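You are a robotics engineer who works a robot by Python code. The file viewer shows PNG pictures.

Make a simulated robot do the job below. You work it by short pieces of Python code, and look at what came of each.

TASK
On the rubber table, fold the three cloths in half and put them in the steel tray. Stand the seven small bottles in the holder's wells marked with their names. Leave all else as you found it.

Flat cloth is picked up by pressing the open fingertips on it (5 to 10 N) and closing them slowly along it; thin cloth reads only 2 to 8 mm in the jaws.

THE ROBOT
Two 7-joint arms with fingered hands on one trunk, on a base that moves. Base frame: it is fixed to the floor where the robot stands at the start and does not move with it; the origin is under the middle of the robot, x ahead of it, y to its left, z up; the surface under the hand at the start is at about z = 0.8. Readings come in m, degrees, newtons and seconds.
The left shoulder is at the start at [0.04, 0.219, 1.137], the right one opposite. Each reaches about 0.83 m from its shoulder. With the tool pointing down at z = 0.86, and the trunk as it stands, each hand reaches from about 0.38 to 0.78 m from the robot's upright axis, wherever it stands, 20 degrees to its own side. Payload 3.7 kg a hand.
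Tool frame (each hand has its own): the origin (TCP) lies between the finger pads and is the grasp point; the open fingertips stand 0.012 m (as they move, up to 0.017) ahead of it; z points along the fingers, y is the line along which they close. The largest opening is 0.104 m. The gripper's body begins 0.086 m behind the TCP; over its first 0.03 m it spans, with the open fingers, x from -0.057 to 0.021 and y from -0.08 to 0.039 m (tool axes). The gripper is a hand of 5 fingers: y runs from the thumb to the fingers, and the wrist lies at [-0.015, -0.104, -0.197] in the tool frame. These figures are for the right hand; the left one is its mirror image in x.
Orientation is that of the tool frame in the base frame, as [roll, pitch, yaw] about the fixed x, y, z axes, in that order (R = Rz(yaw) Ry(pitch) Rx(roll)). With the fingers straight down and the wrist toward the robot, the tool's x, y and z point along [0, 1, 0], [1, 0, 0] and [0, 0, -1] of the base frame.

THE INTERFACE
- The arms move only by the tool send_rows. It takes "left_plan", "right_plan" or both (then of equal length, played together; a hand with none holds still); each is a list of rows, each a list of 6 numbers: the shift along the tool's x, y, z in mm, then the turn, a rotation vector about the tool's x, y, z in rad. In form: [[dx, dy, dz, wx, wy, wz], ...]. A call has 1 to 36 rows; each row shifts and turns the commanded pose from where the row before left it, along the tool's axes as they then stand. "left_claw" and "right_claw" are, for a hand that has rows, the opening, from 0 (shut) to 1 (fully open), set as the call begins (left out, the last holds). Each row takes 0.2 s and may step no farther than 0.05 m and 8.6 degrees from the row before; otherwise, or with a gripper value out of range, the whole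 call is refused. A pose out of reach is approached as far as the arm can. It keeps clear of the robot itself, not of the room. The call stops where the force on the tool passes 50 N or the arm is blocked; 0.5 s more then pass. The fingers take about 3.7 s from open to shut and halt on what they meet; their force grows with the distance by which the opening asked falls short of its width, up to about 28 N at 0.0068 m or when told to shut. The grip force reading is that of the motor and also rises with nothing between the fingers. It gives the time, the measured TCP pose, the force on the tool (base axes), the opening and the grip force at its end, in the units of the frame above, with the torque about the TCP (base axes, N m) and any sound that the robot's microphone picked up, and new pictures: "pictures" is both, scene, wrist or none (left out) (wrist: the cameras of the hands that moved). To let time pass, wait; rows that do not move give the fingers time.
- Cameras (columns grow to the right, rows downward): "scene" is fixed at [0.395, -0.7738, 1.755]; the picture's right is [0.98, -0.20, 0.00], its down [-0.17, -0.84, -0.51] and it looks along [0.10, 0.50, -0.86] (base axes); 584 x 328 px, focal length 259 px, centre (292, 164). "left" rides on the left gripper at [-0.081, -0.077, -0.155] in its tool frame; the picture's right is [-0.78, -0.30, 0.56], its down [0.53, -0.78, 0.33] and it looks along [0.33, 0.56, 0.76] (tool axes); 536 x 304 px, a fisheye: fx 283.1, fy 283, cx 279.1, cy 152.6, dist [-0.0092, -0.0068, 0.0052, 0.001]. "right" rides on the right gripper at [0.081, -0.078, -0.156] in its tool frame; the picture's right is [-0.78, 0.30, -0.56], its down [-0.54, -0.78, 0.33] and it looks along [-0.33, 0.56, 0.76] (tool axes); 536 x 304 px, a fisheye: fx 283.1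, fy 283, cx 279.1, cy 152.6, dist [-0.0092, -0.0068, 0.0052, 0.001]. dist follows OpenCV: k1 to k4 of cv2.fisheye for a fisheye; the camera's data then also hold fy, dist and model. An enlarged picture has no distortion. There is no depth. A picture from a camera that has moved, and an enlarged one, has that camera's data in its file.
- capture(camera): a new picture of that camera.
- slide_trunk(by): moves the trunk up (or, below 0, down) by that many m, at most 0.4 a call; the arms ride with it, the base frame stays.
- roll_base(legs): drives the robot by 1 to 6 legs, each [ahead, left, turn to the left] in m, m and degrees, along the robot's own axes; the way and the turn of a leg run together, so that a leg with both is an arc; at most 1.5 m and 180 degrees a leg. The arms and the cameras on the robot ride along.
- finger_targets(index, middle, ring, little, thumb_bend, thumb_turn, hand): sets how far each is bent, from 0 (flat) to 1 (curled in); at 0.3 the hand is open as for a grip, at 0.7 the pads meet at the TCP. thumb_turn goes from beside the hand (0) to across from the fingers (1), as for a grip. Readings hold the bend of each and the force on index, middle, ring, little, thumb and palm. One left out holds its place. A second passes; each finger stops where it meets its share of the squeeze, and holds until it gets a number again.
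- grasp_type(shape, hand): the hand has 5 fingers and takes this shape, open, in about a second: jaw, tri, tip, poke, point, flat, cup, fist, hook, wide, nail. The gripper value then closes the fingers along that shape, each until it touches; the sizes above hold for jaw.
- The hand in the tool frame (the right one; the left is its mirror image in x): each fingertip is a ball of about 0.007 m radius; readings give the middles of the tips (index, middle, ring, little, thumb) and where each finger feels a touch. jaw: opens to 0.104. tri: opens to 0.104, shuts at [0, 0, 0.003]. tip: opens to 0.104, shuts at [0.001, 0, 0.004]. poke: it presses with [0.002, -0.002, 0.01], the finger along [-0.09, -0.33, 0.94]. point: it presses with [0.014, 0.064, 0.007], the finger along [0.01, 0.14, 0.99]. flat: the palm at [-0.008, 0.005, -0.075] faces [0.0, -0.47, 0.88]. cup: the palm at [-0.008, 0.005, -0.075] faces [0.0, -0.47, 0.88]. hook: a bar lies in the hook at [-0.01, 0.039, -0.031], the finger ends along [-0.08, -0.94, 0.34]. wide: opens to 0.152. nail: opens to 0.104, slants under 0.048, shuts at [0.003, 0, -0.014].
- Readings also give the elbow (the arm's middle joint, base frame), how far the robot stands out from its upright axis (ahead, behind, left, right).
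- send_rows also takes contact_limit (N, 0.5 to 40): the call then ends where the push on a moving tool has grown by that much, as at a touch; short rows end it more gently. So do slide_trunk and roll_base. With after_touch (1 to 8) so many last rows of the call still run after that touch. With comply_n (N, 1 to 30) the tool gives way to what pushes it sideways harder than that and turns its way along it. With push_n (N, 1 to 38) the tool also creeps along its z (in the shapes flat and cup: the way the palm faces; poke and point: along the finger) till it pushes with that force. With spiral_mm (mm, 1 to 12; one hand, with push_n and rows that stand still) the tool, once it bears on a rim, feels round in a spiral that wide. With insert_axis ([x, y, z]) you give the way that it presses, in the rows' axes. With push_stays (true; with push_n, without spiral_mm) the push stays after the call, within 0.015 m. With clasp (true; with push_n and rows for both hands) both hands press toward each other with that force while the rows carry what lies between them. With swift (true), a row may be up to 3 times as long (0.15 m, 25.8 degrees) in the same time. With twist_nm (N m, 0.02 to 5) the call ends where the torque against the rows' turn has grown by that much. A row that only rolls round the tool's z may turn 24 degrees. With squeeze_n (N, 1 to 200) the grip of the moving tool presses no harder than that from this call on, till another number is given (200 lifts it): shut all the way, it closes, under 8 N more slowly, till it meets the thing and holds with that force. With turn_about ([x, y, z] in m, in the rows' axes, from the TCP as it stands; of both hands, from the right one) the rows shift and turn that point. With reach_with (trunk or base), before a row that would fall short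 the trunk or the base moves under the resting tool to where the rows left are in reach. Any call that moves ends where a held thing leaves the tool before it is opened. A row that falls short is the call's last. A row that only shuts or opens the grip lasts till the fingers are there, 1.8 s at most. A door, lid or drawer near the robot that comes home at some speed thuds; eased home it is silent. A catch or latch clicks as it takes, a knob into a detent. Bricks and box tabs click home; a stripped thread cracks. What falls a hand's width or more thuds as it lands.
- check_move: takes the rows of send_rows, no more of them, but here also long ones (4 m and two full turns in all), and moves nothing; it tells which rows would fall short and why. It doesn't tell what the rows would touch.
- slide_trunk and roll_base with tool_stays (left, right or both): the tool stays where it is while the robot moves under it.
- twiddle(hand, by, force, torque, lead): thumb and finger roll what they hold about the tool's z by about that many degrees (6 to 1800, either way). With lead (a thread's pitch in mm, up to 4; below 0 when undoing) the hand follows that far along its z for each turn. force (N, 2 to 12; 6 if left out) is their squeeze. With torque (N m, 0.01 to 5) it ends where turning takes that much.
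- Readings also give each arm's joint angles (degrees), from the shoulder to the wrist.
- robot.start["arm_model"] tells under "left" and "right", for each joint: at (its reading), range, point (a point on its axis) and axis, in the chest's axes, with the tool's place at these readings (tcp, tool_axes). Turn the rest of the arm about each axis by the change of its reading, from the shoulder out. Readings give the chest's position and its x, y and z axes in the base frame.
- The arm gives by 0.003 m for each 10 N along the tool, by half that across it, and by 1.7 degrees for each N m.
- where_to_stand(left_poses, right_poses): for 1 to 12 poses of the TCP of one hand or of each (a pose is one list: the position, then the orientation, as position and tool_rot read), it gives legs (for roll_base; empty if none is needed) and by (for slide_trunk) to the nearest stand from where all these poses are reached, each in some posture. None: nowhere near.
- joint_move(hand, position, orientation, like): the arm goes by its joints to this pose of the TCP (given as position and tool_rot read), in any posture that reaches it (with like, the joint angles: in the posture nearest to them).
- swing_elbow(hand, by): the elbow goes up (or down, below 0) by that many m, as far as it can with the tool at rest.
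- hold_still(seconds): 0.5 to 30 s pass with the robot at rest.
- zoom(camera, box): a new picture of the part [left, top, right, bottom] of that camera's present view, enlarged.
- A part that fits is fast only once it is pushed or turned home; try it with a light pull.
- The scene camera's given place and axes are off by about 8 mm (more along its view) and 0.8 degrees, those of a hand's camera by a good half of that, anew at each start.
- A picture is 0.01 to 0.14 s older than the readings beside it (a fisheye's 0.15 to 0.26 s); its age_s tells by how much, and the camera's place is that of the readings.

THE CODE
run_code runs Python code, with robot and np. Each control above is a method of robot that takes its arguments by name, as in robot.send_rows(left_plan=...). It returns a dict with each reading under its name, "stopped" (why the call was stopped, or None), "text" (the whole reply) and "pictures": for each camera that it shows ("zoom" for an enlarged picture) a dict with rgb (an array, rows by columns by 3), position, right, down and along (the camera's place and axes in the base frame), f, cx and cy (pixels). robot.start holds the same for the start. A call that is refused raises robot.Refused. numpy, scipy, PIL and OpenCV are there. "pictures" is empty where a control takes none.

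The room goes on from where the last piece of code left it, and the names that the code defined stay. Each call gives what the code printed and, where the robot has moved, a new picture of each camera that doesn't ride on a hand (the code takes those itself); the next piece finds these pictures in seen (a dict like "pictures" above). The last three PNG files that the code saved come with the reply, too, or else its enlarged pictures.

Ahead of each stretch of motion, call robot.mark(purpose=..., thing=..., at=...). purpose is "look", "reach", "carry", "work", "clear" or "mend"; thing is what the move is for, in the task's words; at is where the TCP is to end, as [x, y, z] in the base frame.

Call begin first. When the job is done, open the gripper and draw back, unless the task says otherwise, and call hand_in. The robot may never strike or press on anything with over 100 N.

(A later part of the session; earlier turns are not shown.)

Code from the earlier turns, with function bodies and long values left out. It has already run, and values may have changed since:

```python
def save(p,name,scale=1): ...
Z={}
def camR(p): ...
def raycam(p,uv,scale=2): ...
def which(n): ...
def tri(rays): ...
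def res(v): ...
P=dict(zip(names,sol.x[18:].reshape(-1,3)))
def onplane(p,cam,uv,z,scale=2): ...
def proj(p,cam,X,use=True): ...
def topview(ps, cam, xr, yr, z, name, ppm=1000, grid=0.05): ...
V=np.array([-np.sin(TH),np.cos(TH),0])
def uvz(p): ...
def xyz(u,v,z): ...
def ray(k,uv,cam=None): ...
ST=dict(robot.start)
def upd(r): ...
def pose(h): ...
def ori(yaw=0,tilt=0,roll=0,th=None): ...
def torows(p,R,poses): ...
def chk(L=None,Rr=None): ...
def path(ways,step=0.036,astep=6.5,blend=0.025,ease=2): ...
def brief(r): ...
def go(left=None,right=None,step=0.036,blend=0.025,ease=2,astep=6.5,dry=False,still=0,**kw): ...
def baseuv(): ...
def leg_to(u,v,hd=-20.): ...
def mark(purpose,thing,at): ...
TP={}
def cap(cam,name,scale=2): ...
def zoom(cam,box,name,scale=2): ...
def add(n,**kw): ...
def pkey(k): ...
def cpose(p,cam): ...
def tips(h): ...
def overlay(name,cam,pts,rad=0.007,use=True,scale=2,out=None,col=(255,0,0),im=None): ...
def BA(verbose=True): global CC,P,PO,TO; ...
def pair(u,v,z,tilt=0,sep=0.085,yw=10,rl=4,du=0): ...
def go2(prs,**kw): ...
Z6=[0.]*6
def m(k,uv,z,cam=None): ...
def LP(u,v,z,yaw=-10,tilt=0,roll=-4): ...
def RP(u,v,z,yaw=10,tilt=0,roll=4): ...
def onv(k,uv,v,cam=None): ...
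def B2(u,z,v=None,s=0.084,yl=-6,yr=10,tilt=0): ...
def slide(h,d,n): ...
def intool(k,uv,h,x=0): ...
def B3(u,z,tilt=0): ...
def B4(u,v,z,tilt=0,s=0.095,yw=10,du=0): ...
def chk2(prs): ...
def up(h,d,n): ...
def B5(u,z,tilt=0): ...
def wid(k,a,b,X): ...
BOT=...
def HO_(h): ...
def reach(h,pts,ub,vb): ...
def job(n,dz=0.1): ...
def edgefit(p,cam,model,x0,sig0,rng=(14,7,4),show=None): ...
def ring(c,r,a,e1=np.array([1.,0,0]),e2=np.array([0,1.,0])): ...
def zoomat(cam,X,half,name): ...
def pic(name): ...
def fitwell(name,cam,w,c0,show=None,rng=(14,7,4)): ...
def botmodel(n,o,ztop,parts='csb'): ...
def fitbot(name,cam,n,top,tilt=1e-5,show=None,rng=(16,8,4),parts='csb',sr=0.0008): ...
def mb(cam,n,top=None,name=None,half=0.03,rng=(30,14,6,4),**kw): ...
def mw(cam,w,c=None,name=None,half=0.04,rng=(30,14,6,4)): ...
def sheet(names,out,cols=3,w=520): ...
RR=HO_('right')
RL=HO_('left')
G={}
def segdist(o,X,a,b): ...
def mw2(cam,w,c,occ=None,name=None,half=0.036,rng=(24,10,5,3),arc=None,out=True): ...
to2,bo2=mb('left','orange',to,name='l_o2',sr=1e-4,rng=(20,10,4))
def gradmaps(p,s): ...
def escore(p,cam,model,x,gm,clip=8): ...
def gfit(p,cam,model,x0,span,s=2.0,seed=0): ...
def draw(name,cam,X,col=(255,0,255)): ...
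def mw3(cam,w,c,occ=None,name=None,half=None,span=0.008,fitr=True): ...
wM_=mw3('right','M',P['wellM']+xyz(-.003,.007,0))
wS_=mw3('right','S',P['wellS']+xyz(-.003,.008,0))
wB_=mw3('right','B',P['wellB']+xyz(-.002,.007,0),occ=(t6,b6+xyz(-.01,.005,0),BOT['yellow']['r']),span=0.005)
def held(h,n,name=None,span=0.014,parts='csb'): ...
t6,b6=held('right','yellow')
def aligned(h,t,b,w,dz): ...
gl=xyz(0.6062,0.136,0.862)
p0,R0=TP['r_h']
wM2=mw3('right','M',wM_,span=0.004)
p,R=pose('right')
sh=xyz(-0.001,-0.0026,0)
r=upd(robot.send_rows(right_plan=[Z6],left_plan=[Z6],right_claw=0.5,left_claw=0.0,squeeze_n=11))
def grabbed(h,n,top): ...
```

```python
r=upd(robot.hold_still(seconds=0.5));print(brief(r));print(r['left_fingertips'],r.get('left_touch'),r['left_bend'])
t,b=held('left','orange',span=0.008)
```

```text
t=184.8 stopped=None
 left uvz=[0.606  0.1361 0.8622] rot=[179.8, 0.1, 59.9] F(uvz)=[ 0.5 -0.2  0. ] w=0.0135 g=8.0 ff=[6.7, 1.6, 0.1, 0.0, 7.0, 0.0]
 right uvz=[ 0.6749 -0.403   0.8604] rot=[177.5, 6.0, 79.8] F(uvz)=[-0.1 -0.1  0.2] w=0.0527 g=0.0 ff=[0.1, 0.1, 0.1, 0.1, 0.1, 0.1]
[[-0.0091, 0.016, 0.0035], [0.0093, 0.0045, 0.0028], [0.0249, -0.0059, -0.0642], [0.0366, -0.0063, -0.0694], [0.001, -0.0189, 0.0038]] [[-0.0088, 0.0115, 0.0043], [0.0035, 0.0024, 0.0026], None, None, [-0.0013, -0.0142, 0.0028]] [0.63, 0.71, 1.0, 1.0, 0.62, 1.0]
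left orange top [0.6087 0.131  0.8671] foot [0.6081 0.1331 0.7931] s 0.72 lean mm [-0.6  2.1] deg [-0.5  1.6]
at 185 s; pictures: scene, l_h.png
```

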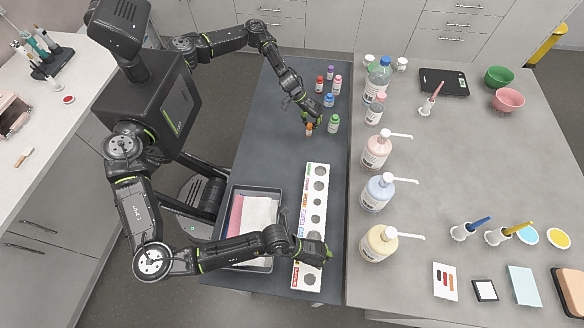

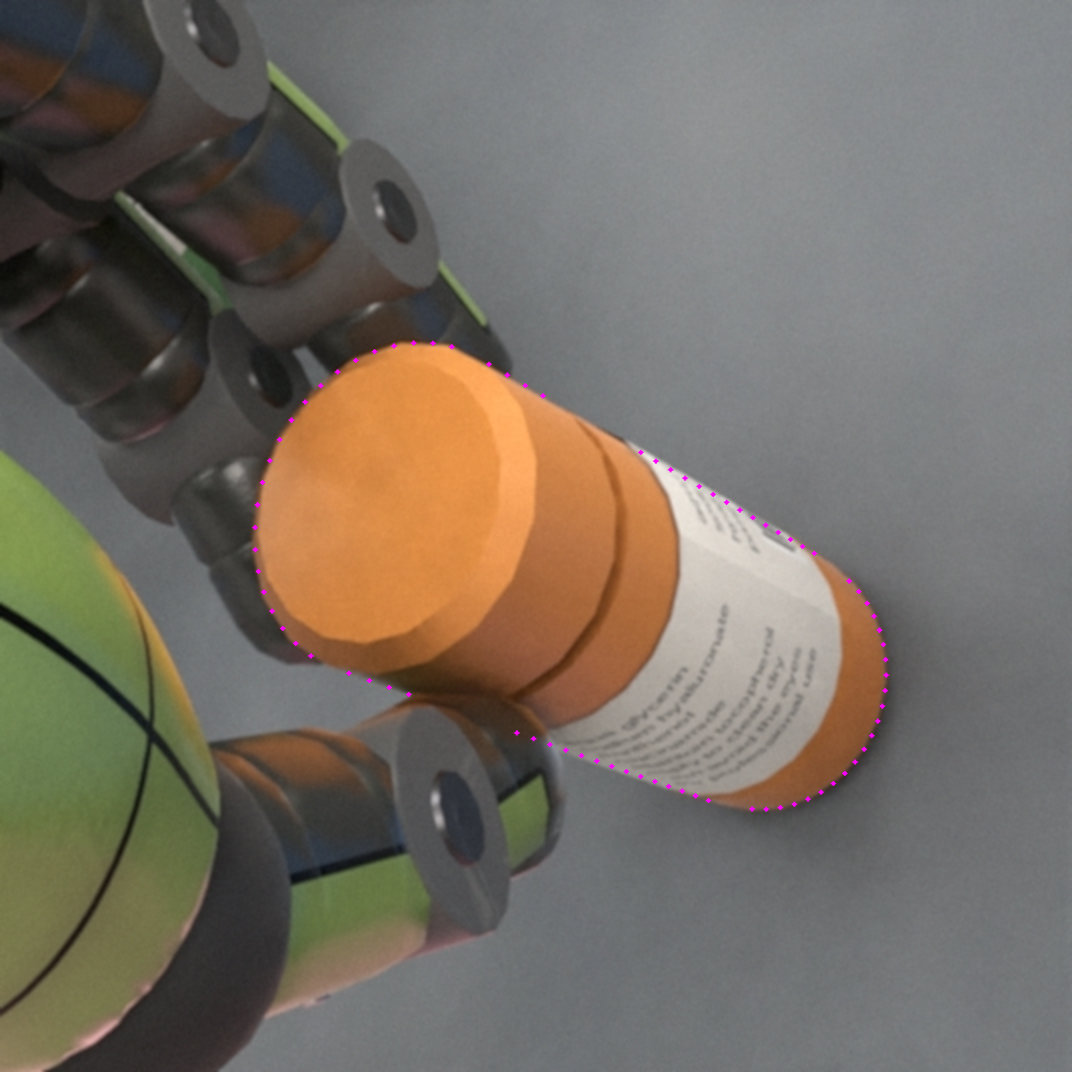

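```python
pl,Rl=pose('left');pr,Rr_=pose('right');G['orange']['top']=Rl.T@(t-pl)
dL=xyz(0.003,0.002,0);hov=np.r_[(P['wellP']+dL)[:2]-(b-pl)[:2],pl[2]+0.0315+0.024]
mark('carry','Peel bottle (orange)',hov-[0,0,0.05])
r=go(left=[(pl+[0,0,0.03],RL)],right=[(pr+[0,0,0.04],Rr_)],step=0.02,ease=1.5)
T=np.array(r['left_fingertips']);print(T[[0,1,4]],r['left_touch'])
if not r['stopped'] and T[0,1]-T[4,1]>0.032 and r['left_grip_force']>5:
    Lw=[(pl+[0,0,0.06]-0.03*V,RL),(xyz(0.665,-0.06,0.925),RL),(hov+0.02*V+[0,0,0.005],RL),(hov,RL)]
    Rw=[(xyz(0.66,-0.41,0.93),RR),(xyz(0.61,-0.44,0.96),RR),(xyz(0.575,-0.455,0.97),RR),(xyz(0.57,-0.46,0.97),RR)]
    d=go(left=Lw,right=Rw,dry=True);print(d[1][:150])
    if d[1].startswith('every'):
        r=go(left=Lw,right=Rw,still=1);print(np.array(r['left_fingertips'])[[0,1,4]])
cap('left','l_b6')
```

```text
t=186.2 stopped=None
 left uvz=[0.6051 0.136  0.8916] rot=[179.8, 0.1, 59.9] F(uvz)=[ 0.2 -0.  -0.8] w=0.0132 g=7.2 ff=[6.6, 1.4, 0.0, 0.0, 7.1, 0.0]
 right uvz=[ 0.6745 -0.4029  0.9008] rot=[177.5, 6.0, 79.8] F(uvz)=[ 0.2 -0.3 -0.1] w=0.0527 g=0.0 ff=[0.0, 0.0, 0.0, 0.1, 0.1, 0.0]
[[-0.0091  0.016   0.0035]
 [ 0.0093  0.0045  0.0028]
 [ 0.001  -0.0189  0.0038]] [[-0.0092, 0.0112, 0.0041], [0.0038, 0.0021, 0.0036], None, None, [-0.0016, -0.0142, 0.0035]]
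every row is in reach
left fingertips at the last pose, as now bent (base frame): [[0.581, -0.435, 0.913], [0.58, -0.414, 0.914], [0.581, -0.396, 0.98
t=189.2 stopped=None
 left uvz=[ 0.6811 -0.1988  0.9168] rot=[-179.7, -0.3, 60.0] F(uvz)=[ 0.2 -0.2 -0.4] w=0.0127 g=8.1 ff=[7.2, 1.0, 0.0, 0.0, 6.8, 0.1]
 right uvz=[ 0.5696 -0.4597  0.9695] rot=[180.0, 0.2, 80.0] F(uvz)=[-0.1 -0.   0. ] w=0.0527 g=0.1 ff=[0.0, 0.0, 0.1, 0.1, 0.0, 0.0]
[[-0.0088  0.0153  0.0053]
 [ 0.0089  0.005   0.0034]
 [-0.0005 -0.0182  0.0027]]
at 189 s; pictures: scene, l_b6.png
```

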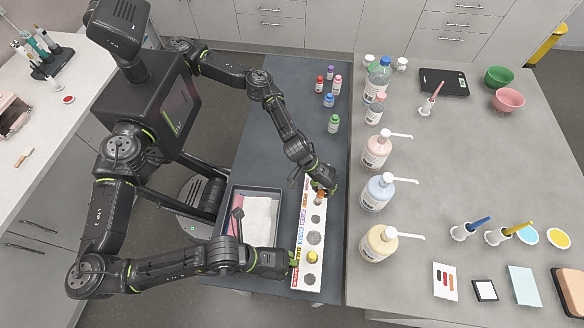

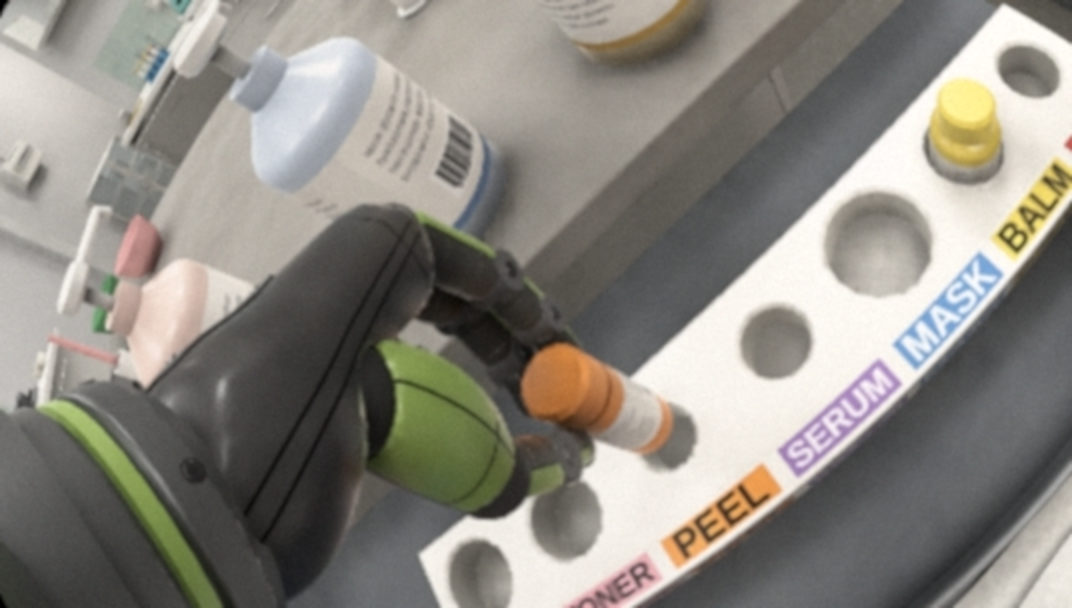

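```python
t,b=held('left','orange')
wS_=mw3('left','S',P['wellS']+dL);wM_=mw3('left','M',P['wellM']+wS_-P['wellS'],span=0.004)
wP_=mw3('left','P',P['wellP']+wS_-P['wellS'],occ=(t,b,BOT['orange']['r']),span=0.004)
print('spacing',np.linalg.norm(wS_-wM_),np.linalg.norm(wS_-wP_))
sheet(['l_h','l_wP','l_wS','l_wM'],'sh1',2,700)
```

```text
left orange top [ 0.6842 -0.2038  0.9217] foot [ 0.6823 -0.2016  0.8476] s 0.69 lean mm [-1.9  2.2] deg [-1.5  1.7]
left S [ 0.6808 -0.2681  0.8246] Dout 0.0387 (0.0374) s 0.58  d [0.8 4.6 0. ]
left M [ 0.6821 -0.3372  0.8242] Dout 0.0582 (0.0569) s 0.51  d [ 1.1  4.1 -0. ]
left P [ 0.6796 -0.1991  0.8246] Dout 0.0345 (0.0334) s 0.57  d [0.6 4.6 0. ]
spacing 0.0690660386250971 0.06900367509046418
at 189 s; pictures: l_wM.png, l_wP.png, sh1.png
```

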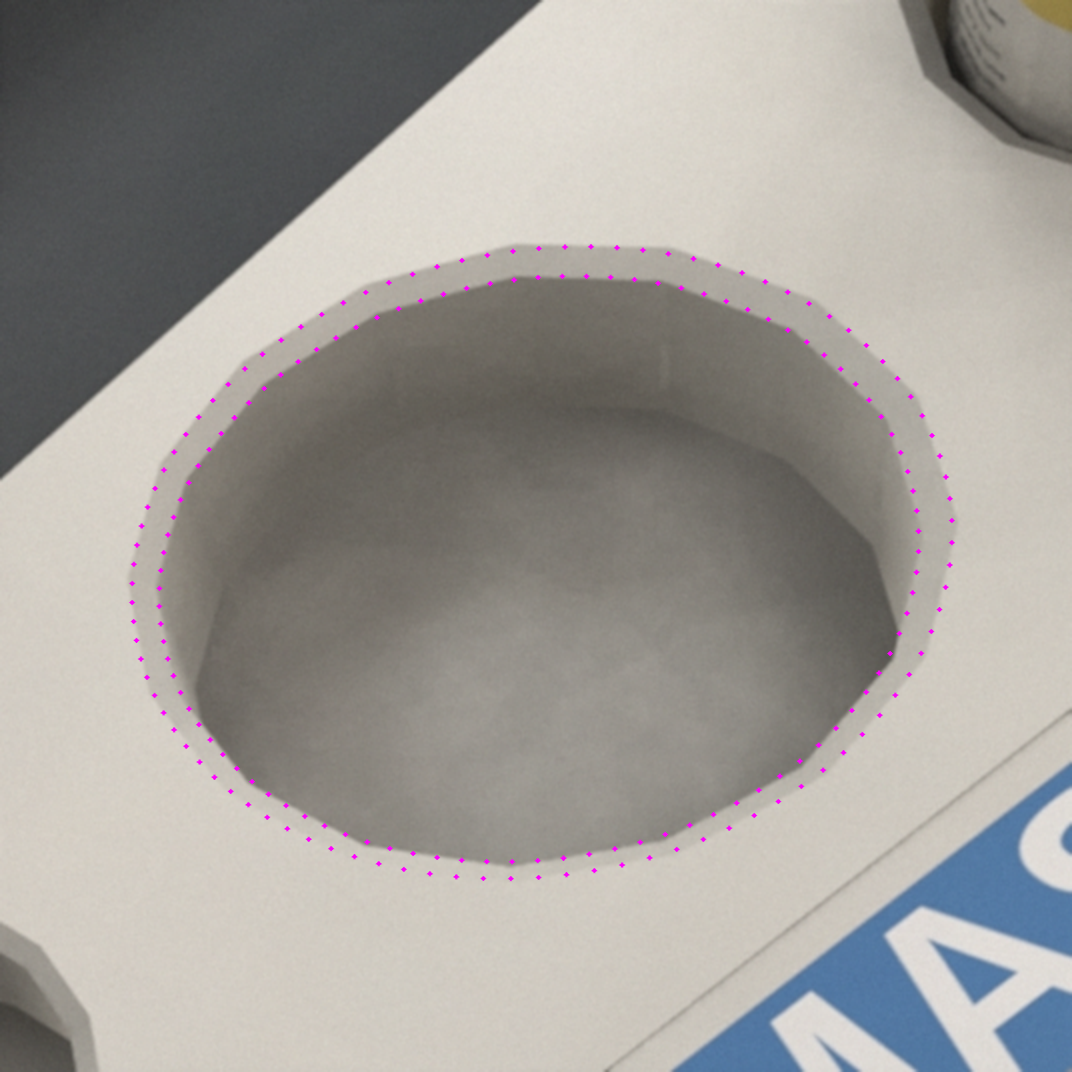

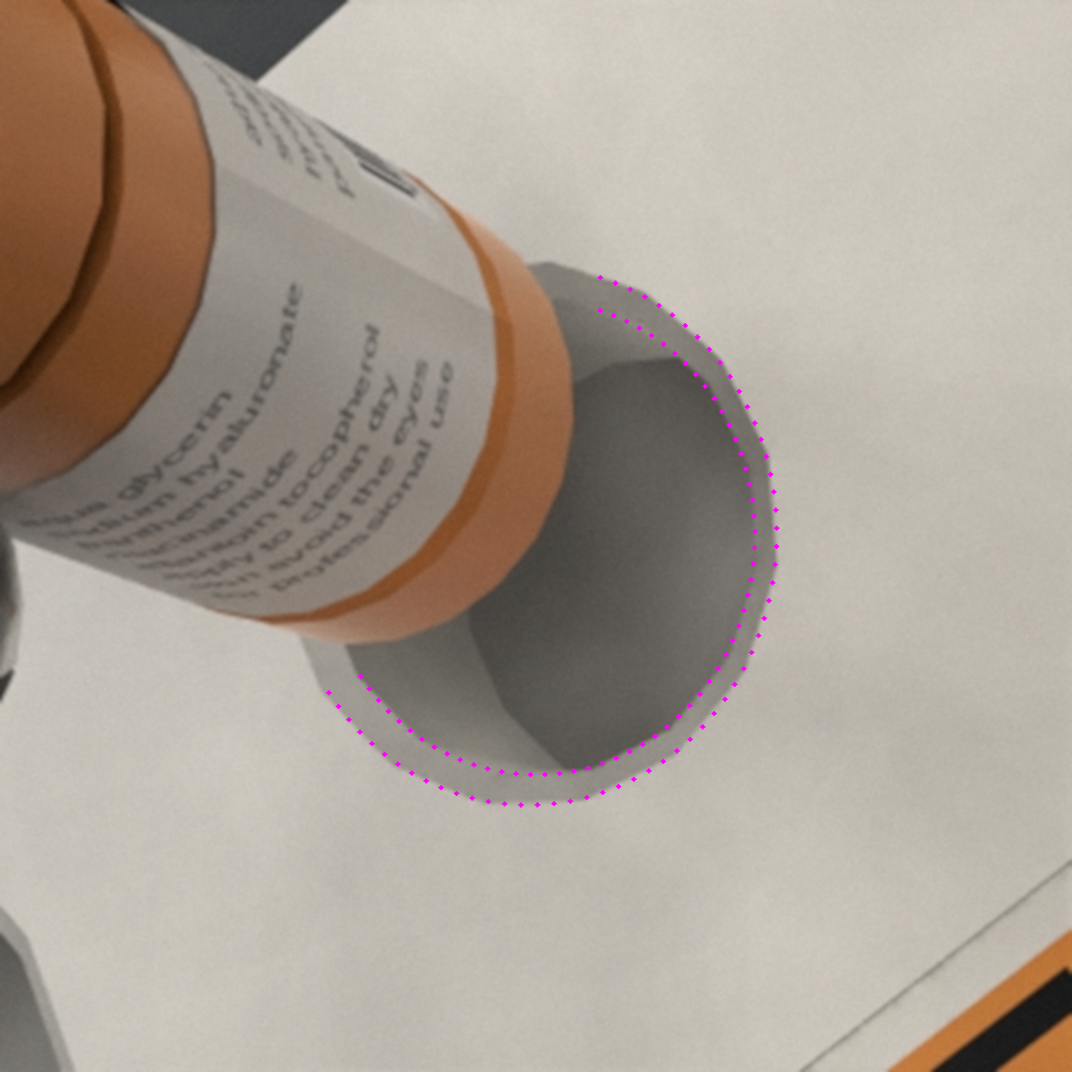

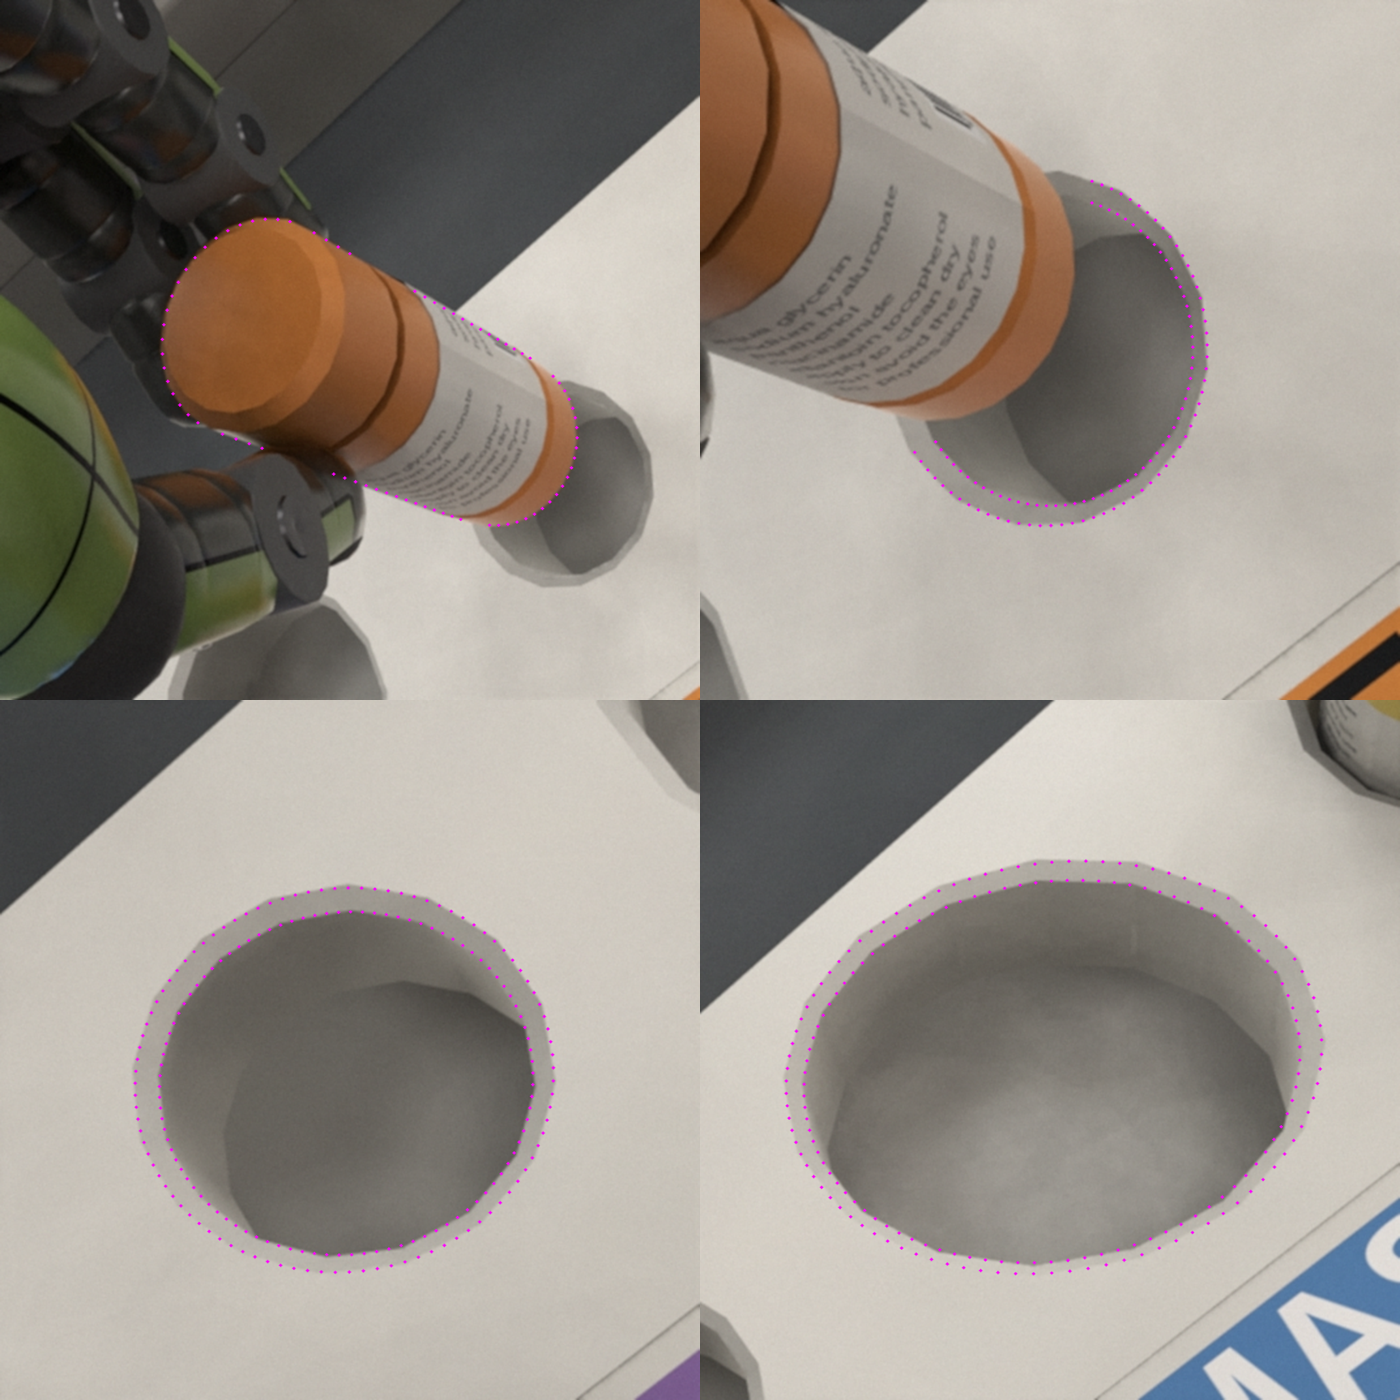

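```python
def lineup(h,n,t,b,wc,dz=0.008,other=None,**kw):
    p,R=pose(h);G[n]['top']=R.T@(t-p);G[n]['foot']=R.T@(b-p)
    a=aligned(h,t,b,wc,dz);ws={h:[a]};ws.update(other or {})
    return go(**ws,ease=1.5,step=0.02,astep=3.5,**kw)
def sink(h,n,t,b,wc,lim=4,rot=False):
    p,R=pose(h);d=wc-b;top=p+np.r_[d[:2],0]
    dz=b[2]-wc[2];print('shift mm',(uvz(d)*1000).round(1))
    r=go(**{h:[(top-[0,0,max(dz-0.003,0.002)],R),(top-[0,0,dz+0.033],R)]},step=0.005,ease=0,blend=0.001,contact_limit=lim)
    print('TCP over pick height %.4f'%(pose(h)[0][2]-G[n]['z0']));return r
mark('carry','Peel bottle (orange)',aligned('left',t,b,wP_,-0.027)[0])
lineup('left','orange',t,b,wP_)
t,b=held('left','orange',span=0.005);w2=mw3('left','S',wS_,span=0.004);wc=wP_+w2-wS_;print('well',uvz(wc).round(4))
if np.linalg.norm((wc-b)[:2])<0.004: sink('left','orange',t,b,wc)
zoomat('left',wc+[0,0,0.015],0.04,'l_z')
```

```text
t=190.0 stopped=None
 left uvz=[ 0.6765 -0.1949  0.9017] rot=[178.2, 1.4, 59.8] F(uvz)=[-0.1 -0.4  0.1] w=0.0127 g=8.1 ff=[7.1, 1.0, 0.0, 0.1, 7.0, 0.0]
 right uvz=[ 0.5697 -0.46    0.9696] rot=[180.0, 0.2, 80.0] F(uvz)=[ 0.4 -0.5 -0.1] w=0.0527 g=0.1 ff=[0.1, 0.0, 0.0, 0.0, 0.1, 0.0]
left orange top [ 0.6796 -0.2004  0.9068] foot [ 0.6792 -0.199   0.8328] s 0.71 lean mm [-0.4  1.4] deg [-0.3  1.1]
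left S [ 0.68   -0.2683  0.8246] Dout 0.0387 (0.0374) s 0.57  d [-0.1  4.4  0. ]
well [ 0.6787 -0.1993  0.8246]
shift mm [-0.4 -0.3 -8.2]
t=192.3 stopped=stopped in row 9 (left hand): the force on the tool changed by as much as was asked; the commanded pose now lies on the row's line, as far along as the tool got
 left uvz=[ 0.677  -0.1952  0.869 ] rot=[178.3, 1.4, 59.8] F(uvz)=[ 0.  -0.3  0.8] w=0.0127 g=9.1 ff=[8.2, 1.3, 0.0, 0.0, 8.4, 0.1]
 right uvz=[ 0.5699 -0.4601  0.969 ] rot=[180.0, 0.1, 80.0] F(uvz)=[ 0.5 -0.2  0. ] w=0.0527 g=0.0 ff=[0.0, 0.1, 0.1, 0.1, 0.1, 0.0]
TCP over pick height 0.0069
at 192 s; pictures: scene, l_h.png, l_wS.png, l_z.png
```

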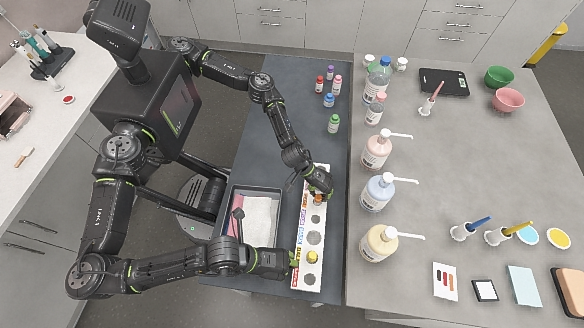

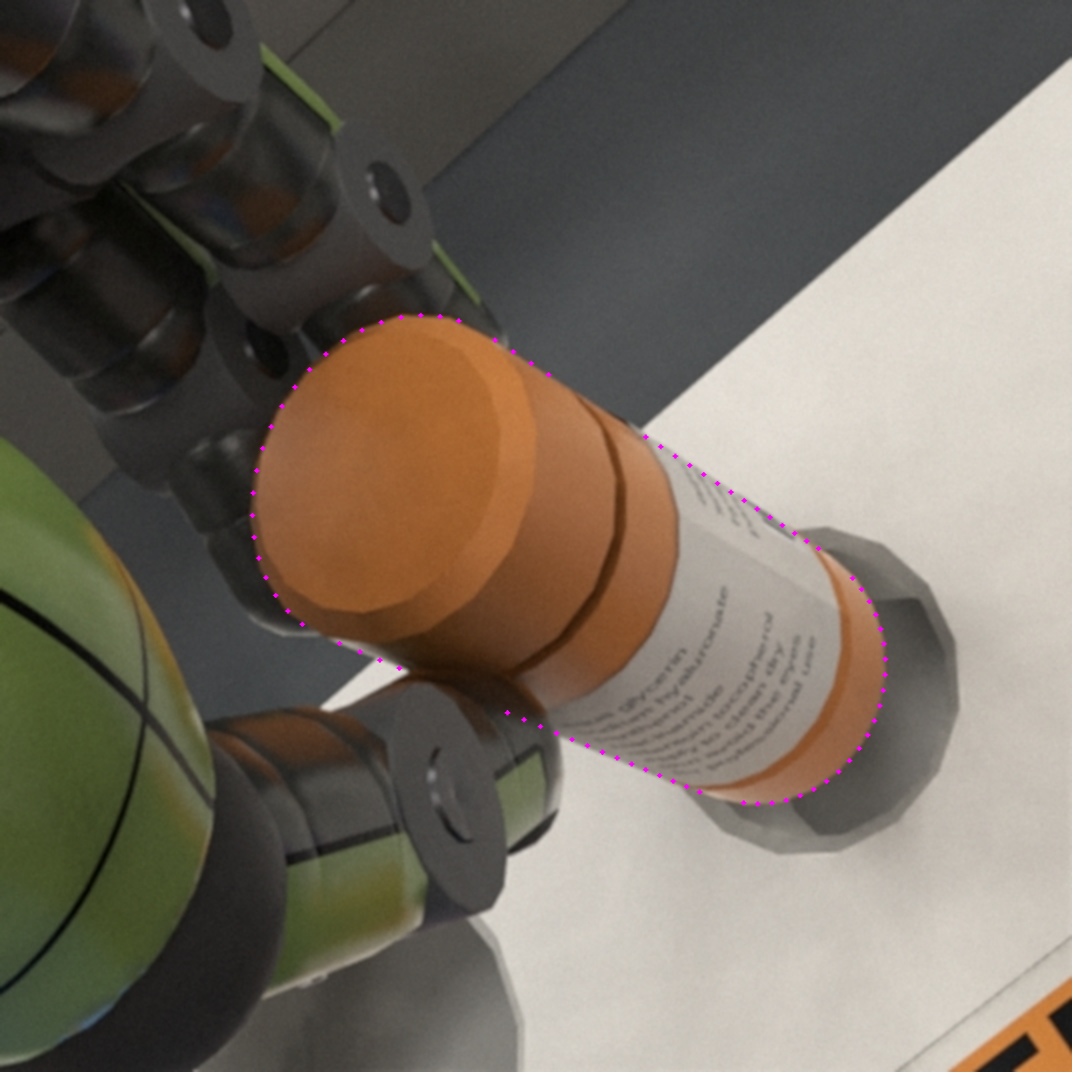

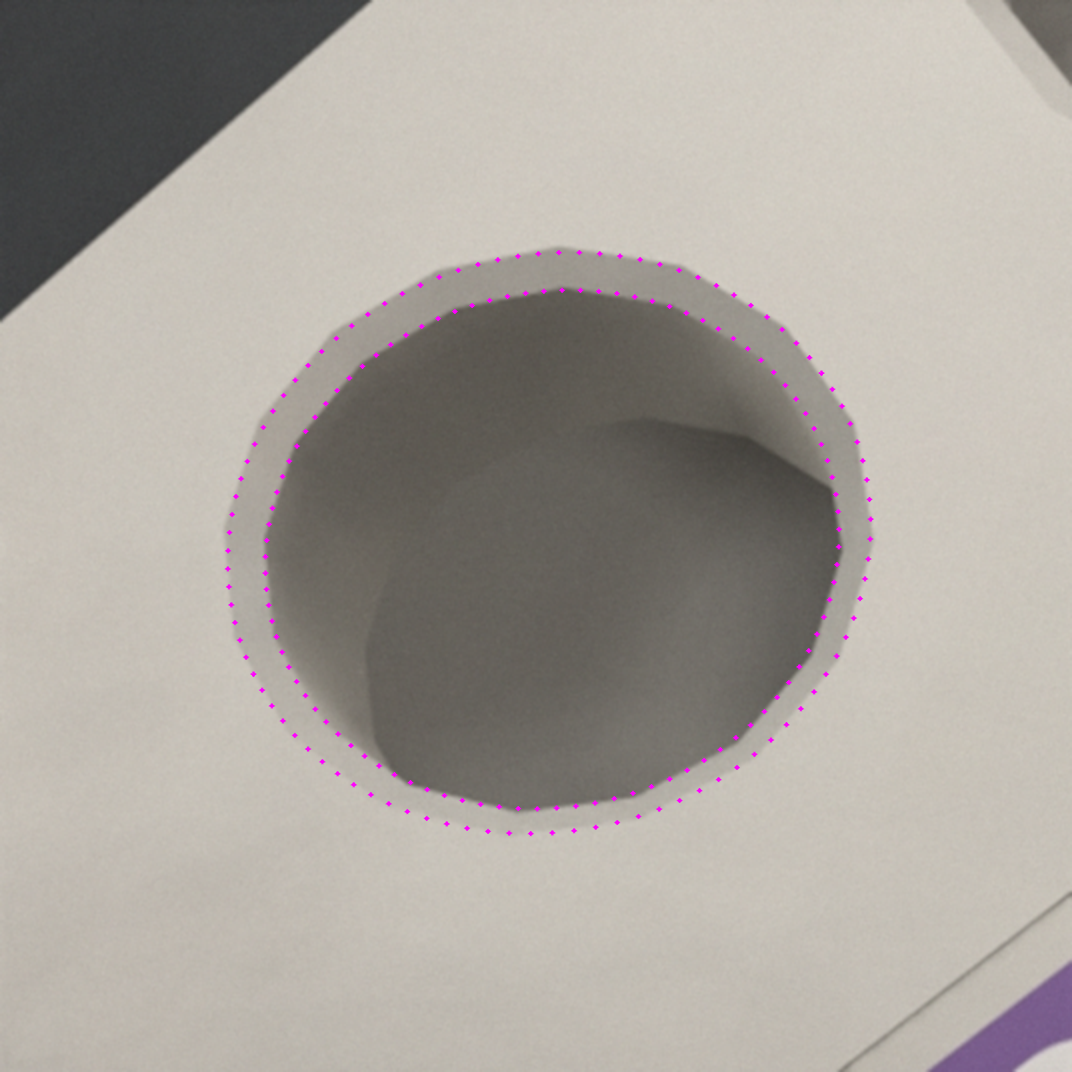

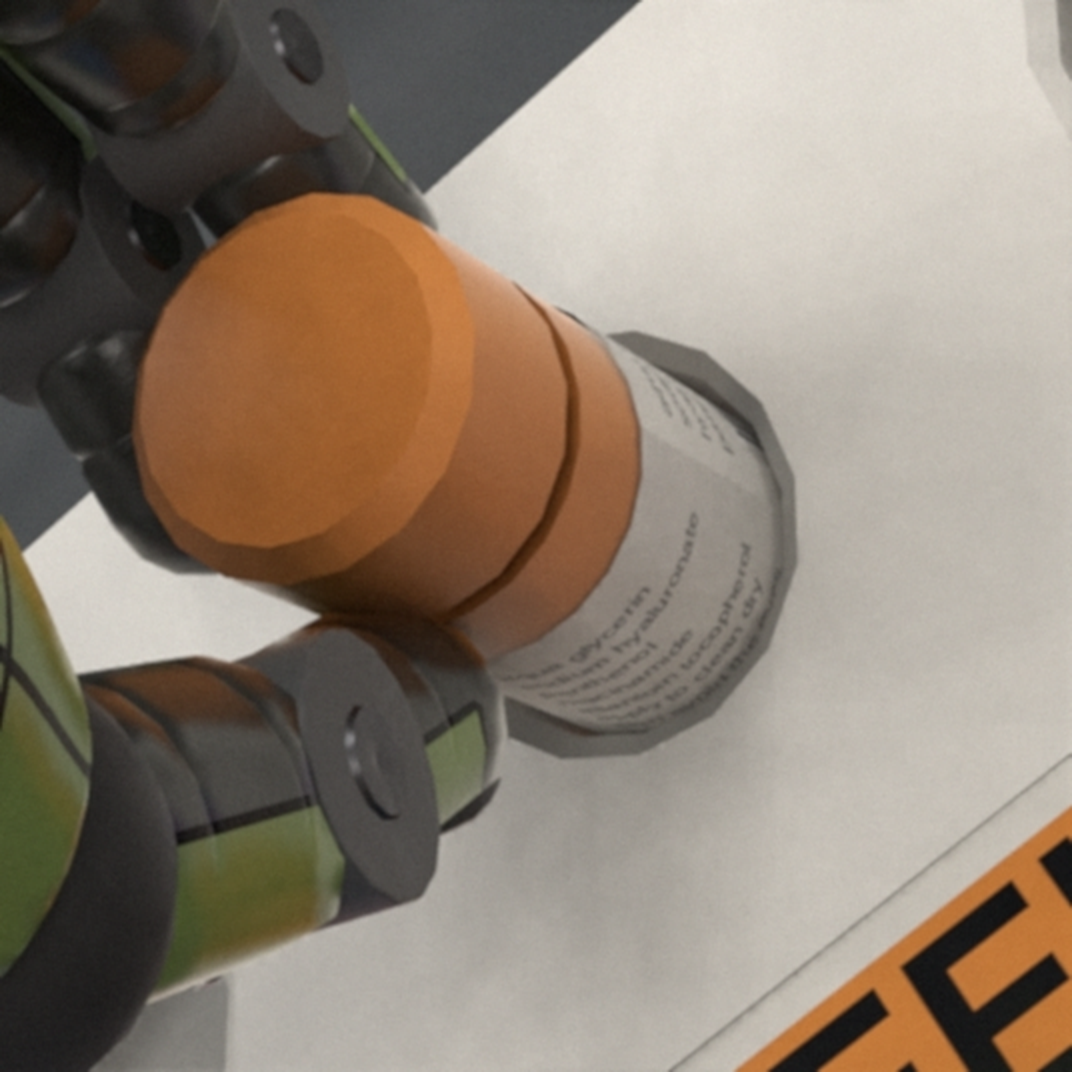

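```python
BIAS={'left':np.array([-0.0034,-0.0052,0]),'right':np.array([0.0026,-0.003,0])};ZO={'left':0.0025,'right':0.0015}
def graspat(h,t):
    g=t+HO_(h)@BIAS[h];g[2]=t[2]+ZO[h];return g
mark('clear','Peel bottle (orange)',pose('left')[0]+[0,0,0.05])
r=upd(robot.send_rows(left_plan=[Z6]*4,left_claw=0.55));print(r['left_width'],r['left_finger forces'],r['stopped'])
tg=P['green']+xyz(0.004,0.003,0);g=graspat('left',tg);pl,Rl=pose('left')
mark('reach','Cleanser bottle (green)',g)
if r['left_width']>0.04:
    r=go(left=[(pl+[0,0,0.06],Rl),(xyz(0.69,-0.05,0.95),RL),(g-0.02*V+[0,0,0.042],RL),(g+[0,0,0.032],RL)],still=1)
    tg2,_=mb('left','green',tg,name='l_g2',sr=1e-4,rng=(20,10,4));cap('left','l_b7')
```

```text
0.0575 [0.0, 0.1, 0.0, 0.0, 0.1, 0.0] None
t=197.3 stopped=None
 left uvz=[0.7071 0.1698 0.9325] rot=[-179.8, 0.2, 60.0] F(uvz)=[ 0.3 -0.4  0.2] w=0.0575 g=0.1 ff=[0.1, 0.0, 0.0, 0.0, 0.0, 0.0]
 right uvz=[ 0.5697 -0.4599  0.9696] rot=[180.0, 0.2, 80.0] F(uvz)=[ 0.4 -0.2  0.3] w=0.0527 g=0.0 ff=[0.0, 0.1, 0.1, 0.1, 0.0, 0.0]
left green top [0.7111 0.1714 0.8976] bot [0.7111 0.1714 0.793 ] r 0.0229 rc 0.0139 54/80  d [0.4 3.2 0. ]
at 197 s; pictures: scene, l_g2.png, l_b7.png
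```

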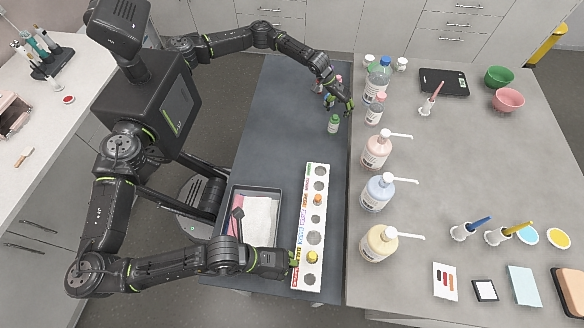

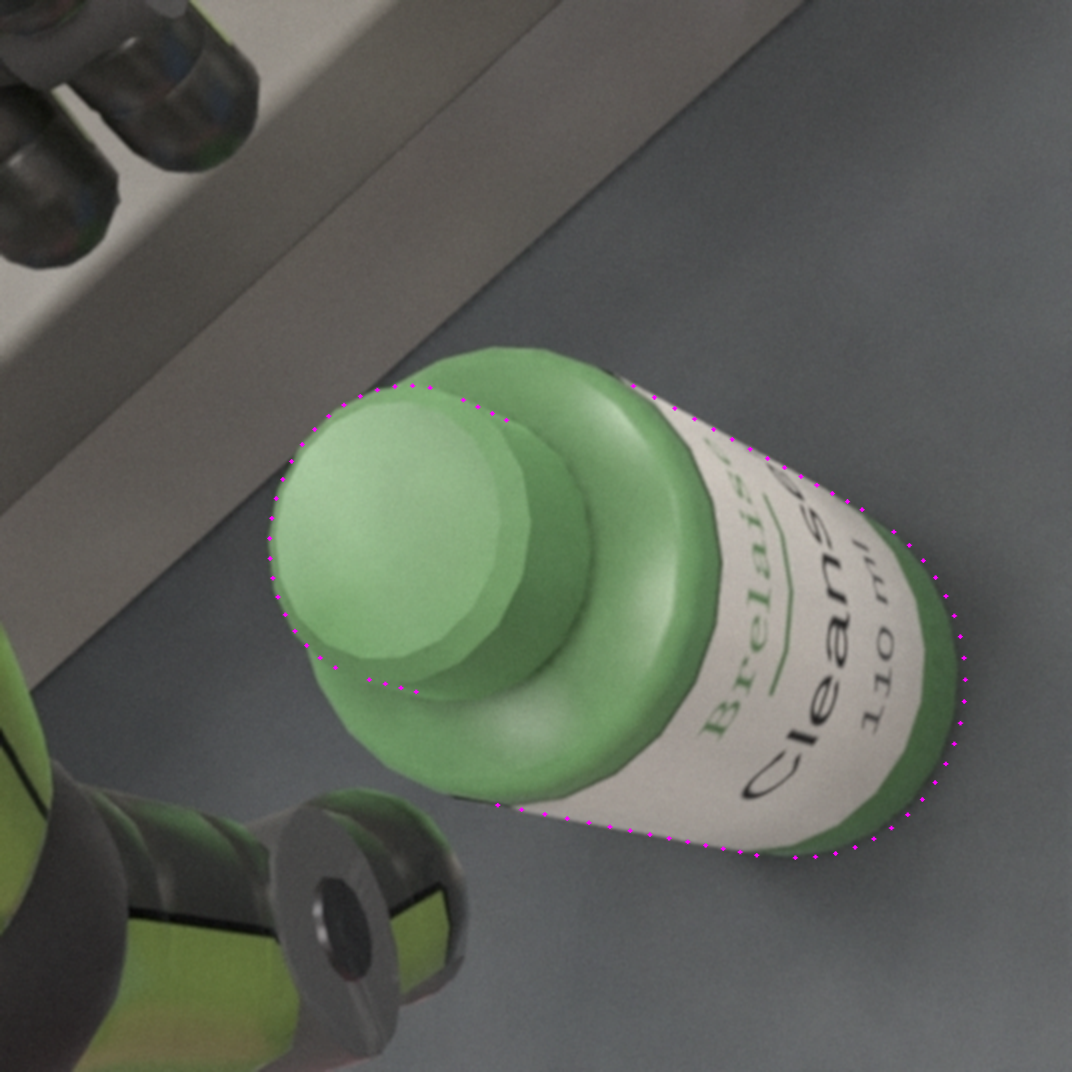

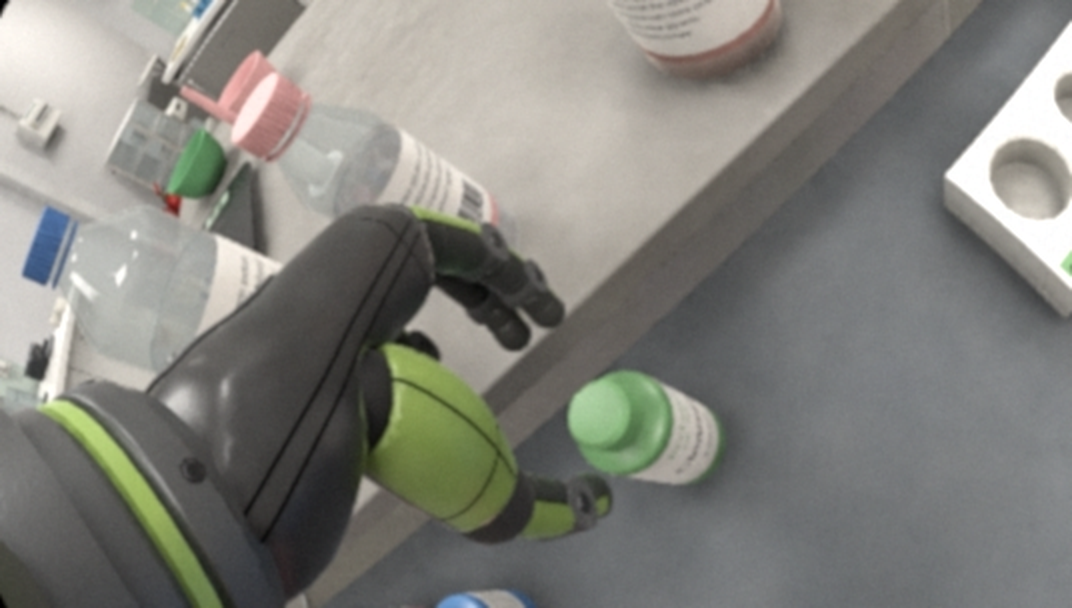

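```python
g=graspat('left',tg2);print(uvz(g))
r=go(left=[(g,RL)],ease=1.5)
r=upd(robot.send_rows(left_plan=[Z6],left_claw=0.0,squeeze_n=12));print(brief(r));print(r['left_fingertips'],r.get('left_touch'))
t,b=grabbed('left','green',tg2)
```

```text
[0.70539021 0.16897472 0.9001062 ]
t=198.1 stopped=None
 left uvz=[0.7052 0.1688 0.8997] rot=[179.8, -0.1, 60.0] F(uvz)=[ 0.2 -0.2  0. ] w=0.0575 g=0.0 ff=[0.0, 0.1, 0.1, 0.0, 0.0, 0.0]
 right uvz=[ 0.5697 -0.4597  0.9694] rot=[180.0, 0.2, 80.0] F(uvz)=[ 0.4 -0.1  0.3] w=0.0527 g=0.1 ff=[0.0, 0.1, 0.0, 0.0, 0.0, 0.1]
t=200.8 stopped=None
 left uvz=[0.7056 0.1686 0.9008] rot=[179.8, -0.1, 60.0] F(uvz)=[-0.5 -0.3  1.5] w=0.0194 g=9.0 ff=[4.6, 4.1, 0.1, 0.0, 8.0, 0.0]
 right uvz=[ 0.5695 -0.4598  0.9695] rot=[180.0, 0.2, 80.0] F(uvz)=[ 0.5 -0.2  0.6] w=0.0527 g=0.1 ff=[0.0, 0.0, 0.0, 0.1, 0.0, 0.0]
[[-0.0089, 0.0152, 0.0044], [0.0093, 0.0112, 0.0036], [0.025, -0.0065, -0.0608], [0.0359, -0.0069, -0.0655], [0.0, -0.0217, 0.0032]] [[-0.0084, 0.0117, 0.0043], [0.006, 0.007, 0.0047], None, None, [-0.0021, -0.0158, 0.0027]]
left green top [0.709  0.1679 0.8976] foot [0.7121 0.172  0.793 ] s 0.59 lean mm [3.1 4.1] deg [1.7 2.3]
tip circle [-0.0034 -0.003 ] 0.019 camera top in tool [-0.0001  0.0035  0.0032]
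at 201 s; pictures: scene, l_h.png
```

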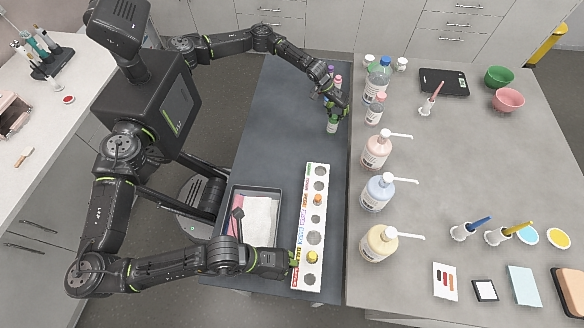

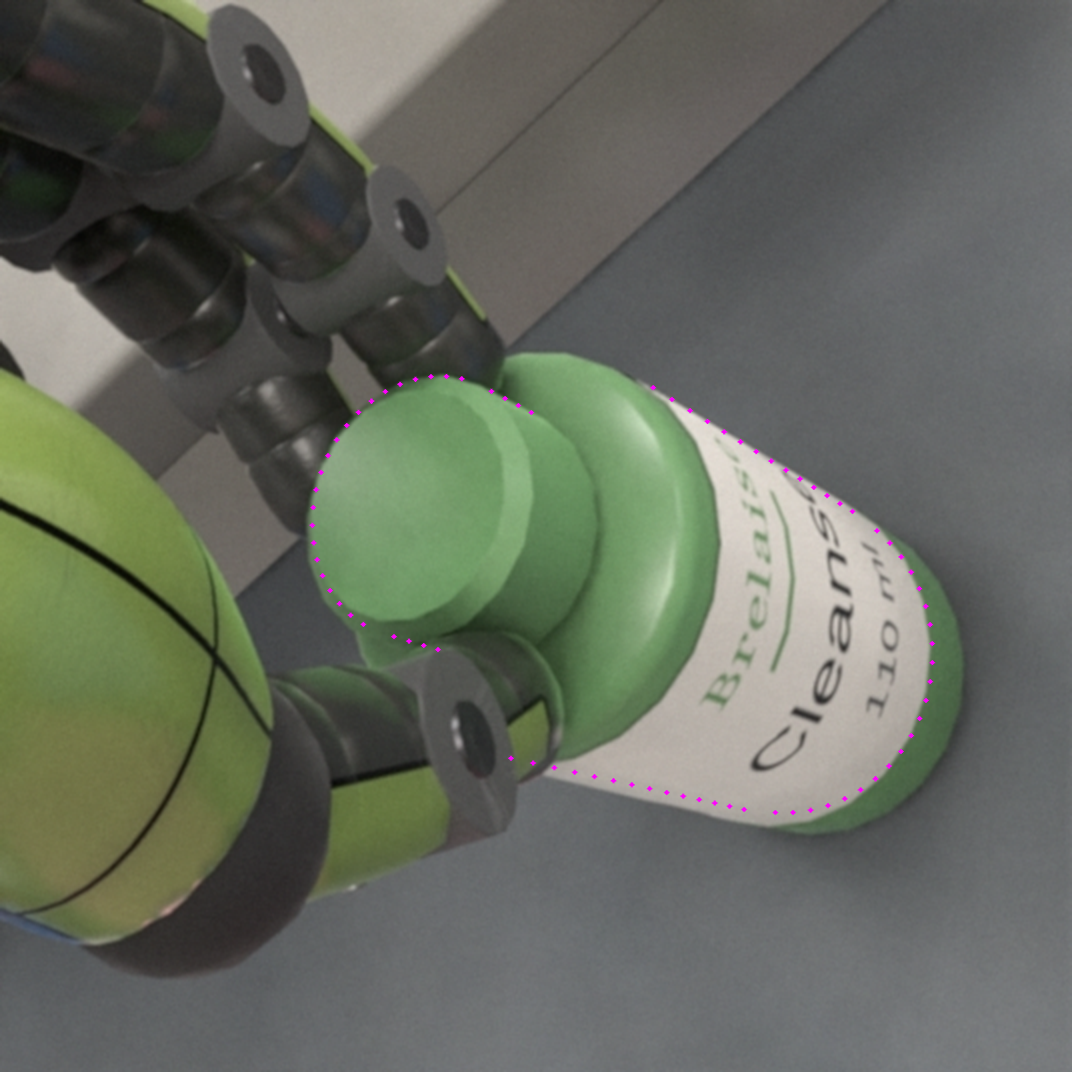

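```python
def held(h,n,name=None,span=0.012,top=None):
    p,R=pose(h);top=p+R@G[n]['top'] if top is None else top;name=name or h[0]+'_h';H=BOT[n]['H'];rr=BOT[n]['r']*1.009-0.0001
    zoomat(h,np.array([top,top-[0,0,H]]),0.014+BOT[n]['r'],name);o,_=cpose(Z[name],h)
    bm=botmodel(n,o,top[2],'csb');a=np.radians(np.linspace(-60,60,20))
    def model(x):
        X,T=bm(np.array([x[0],x[1],x[2],x[3],rr,0.0138]));t=np.array([x[0],x[1],top[2]]);b=np.array([x[0]+x[2],x[1]+x[3],top[2]-H]);ax=(t-b)/np.linalg.norm(t-b)
        e1=o-t;e1-=ax*(e1@ax);e1/=np.linalg.norm(e1);e2=np.cross(ax,e1);A=ring(b+x[4]*ax,rr+0.0002,a,e1,e2)
        return np.r_[X,A[0]],np.r_[T,A[1]]
    best=None
    for seed in(0,1):
        x,s=gfit(Z[name],h,model,[top[0],top[1],0,0,0.014],[0.004,0.004,span,span,0.007],seed=seed)
        if best is None or s>best[1]:best=(x,s)
    x,s=best;draw(name,h,model(x)[0])
    t=np.array([x[0],x[1],top[2]]);b=np.array([x[0]+x[2],x[1]+x[3],top[2]-H])
    print(h,n,'top',uvz(t).round(4),'foot',uvz(b).round(4),'s %.2f lab %.4f'%(s,x[4]),'lean mm',(uvz(b-t)[:2]*1000).round(1),'deg',np.degrees(uvz(b-t)[:2]/H).round(1));return t,b
t,b=held('left','green',name='l_h0')
pl,Rl=pose('left');dL=xyz(0.001,0.004,0);hov=np.r_[(P['wellC']+dL)[:2]-(b-pl)[:2],pl[2]+0.0315+0.026]
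mark('carry','Cleanser bottle (green)',hov-[0,0,0.052])
r=go(left=[(pl+[0,0,0.045],RL),(xyz(0.69,0.06,0.965),RL),(hov+0.02*V+[0,0,0.006],RL),(hov,RL)],step=0.03,still=1);print(np.array(r['left_fingertips'])[[0,1,4]])
t,b=held('left','green')
wT_=mw3('left','T',P['wellT']+dL);wC_=mw3('left','C',P['wellC']+wT_-P['wellT'],occ=(t,b,BOT['green']['r']),span=0.004)
sheet(['l_h0','l_h','l_wT','l_wC'],'sh1',2,700)
```

```text
left green top [0.7095 0.1684 0.8976] foot [0.707  0.1698 0.793 ] s 0.66 lab 0.0158 lean mm [-2.5  1.4] deg [-1.3  0.8]
t=203.7 stopped=None
 left uvz=[ 0.6771 -0.0639  0.957 ] rot=[-179.9, -0.2, 60.2] F(uvz)=[ 0.4 -0.1 -1.4] w=0.0189 g=11.8 ff=[6.6, 6.1, 0.0, 0.0, 10.5, 0.0]
 right uvz=[ 0.5696 -0.4599  0.9695] rot=[180.0, 0.2, 80.0] F(uvz)=[-0.   0.1  0.1] w=0.0527 g=0.0 ff=[0.1, 0.0, 0.0, 0.0, 0.1, 0.0]
[[-0.0089  0.0152  0.0044]
 [ 0.0088  0.0114  0.0034]
 [ 0.     -0.0217  0.0032]]
left green top [ 0.6809 -0.0637  0.9538] foot [ 0.6774 -0.0621  0.8492] s 0.69 lab 0.0158 lean mm [-3.6  1.5] deg [-2.   0.8]
left T [ 0.6792 -0.1338  0.8245] Dout 0.0478 (0.0474) s 0.58  d [1.2 1.1 0. ]
left C [ 0.678  -0.0651  0.8243] Dout 0.0529 (0.0525) s 0.53  d [1.1 1.  0. ]
at 204 s; pictures: scene, l_wT.png, l_wC.png, sh1.png
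```

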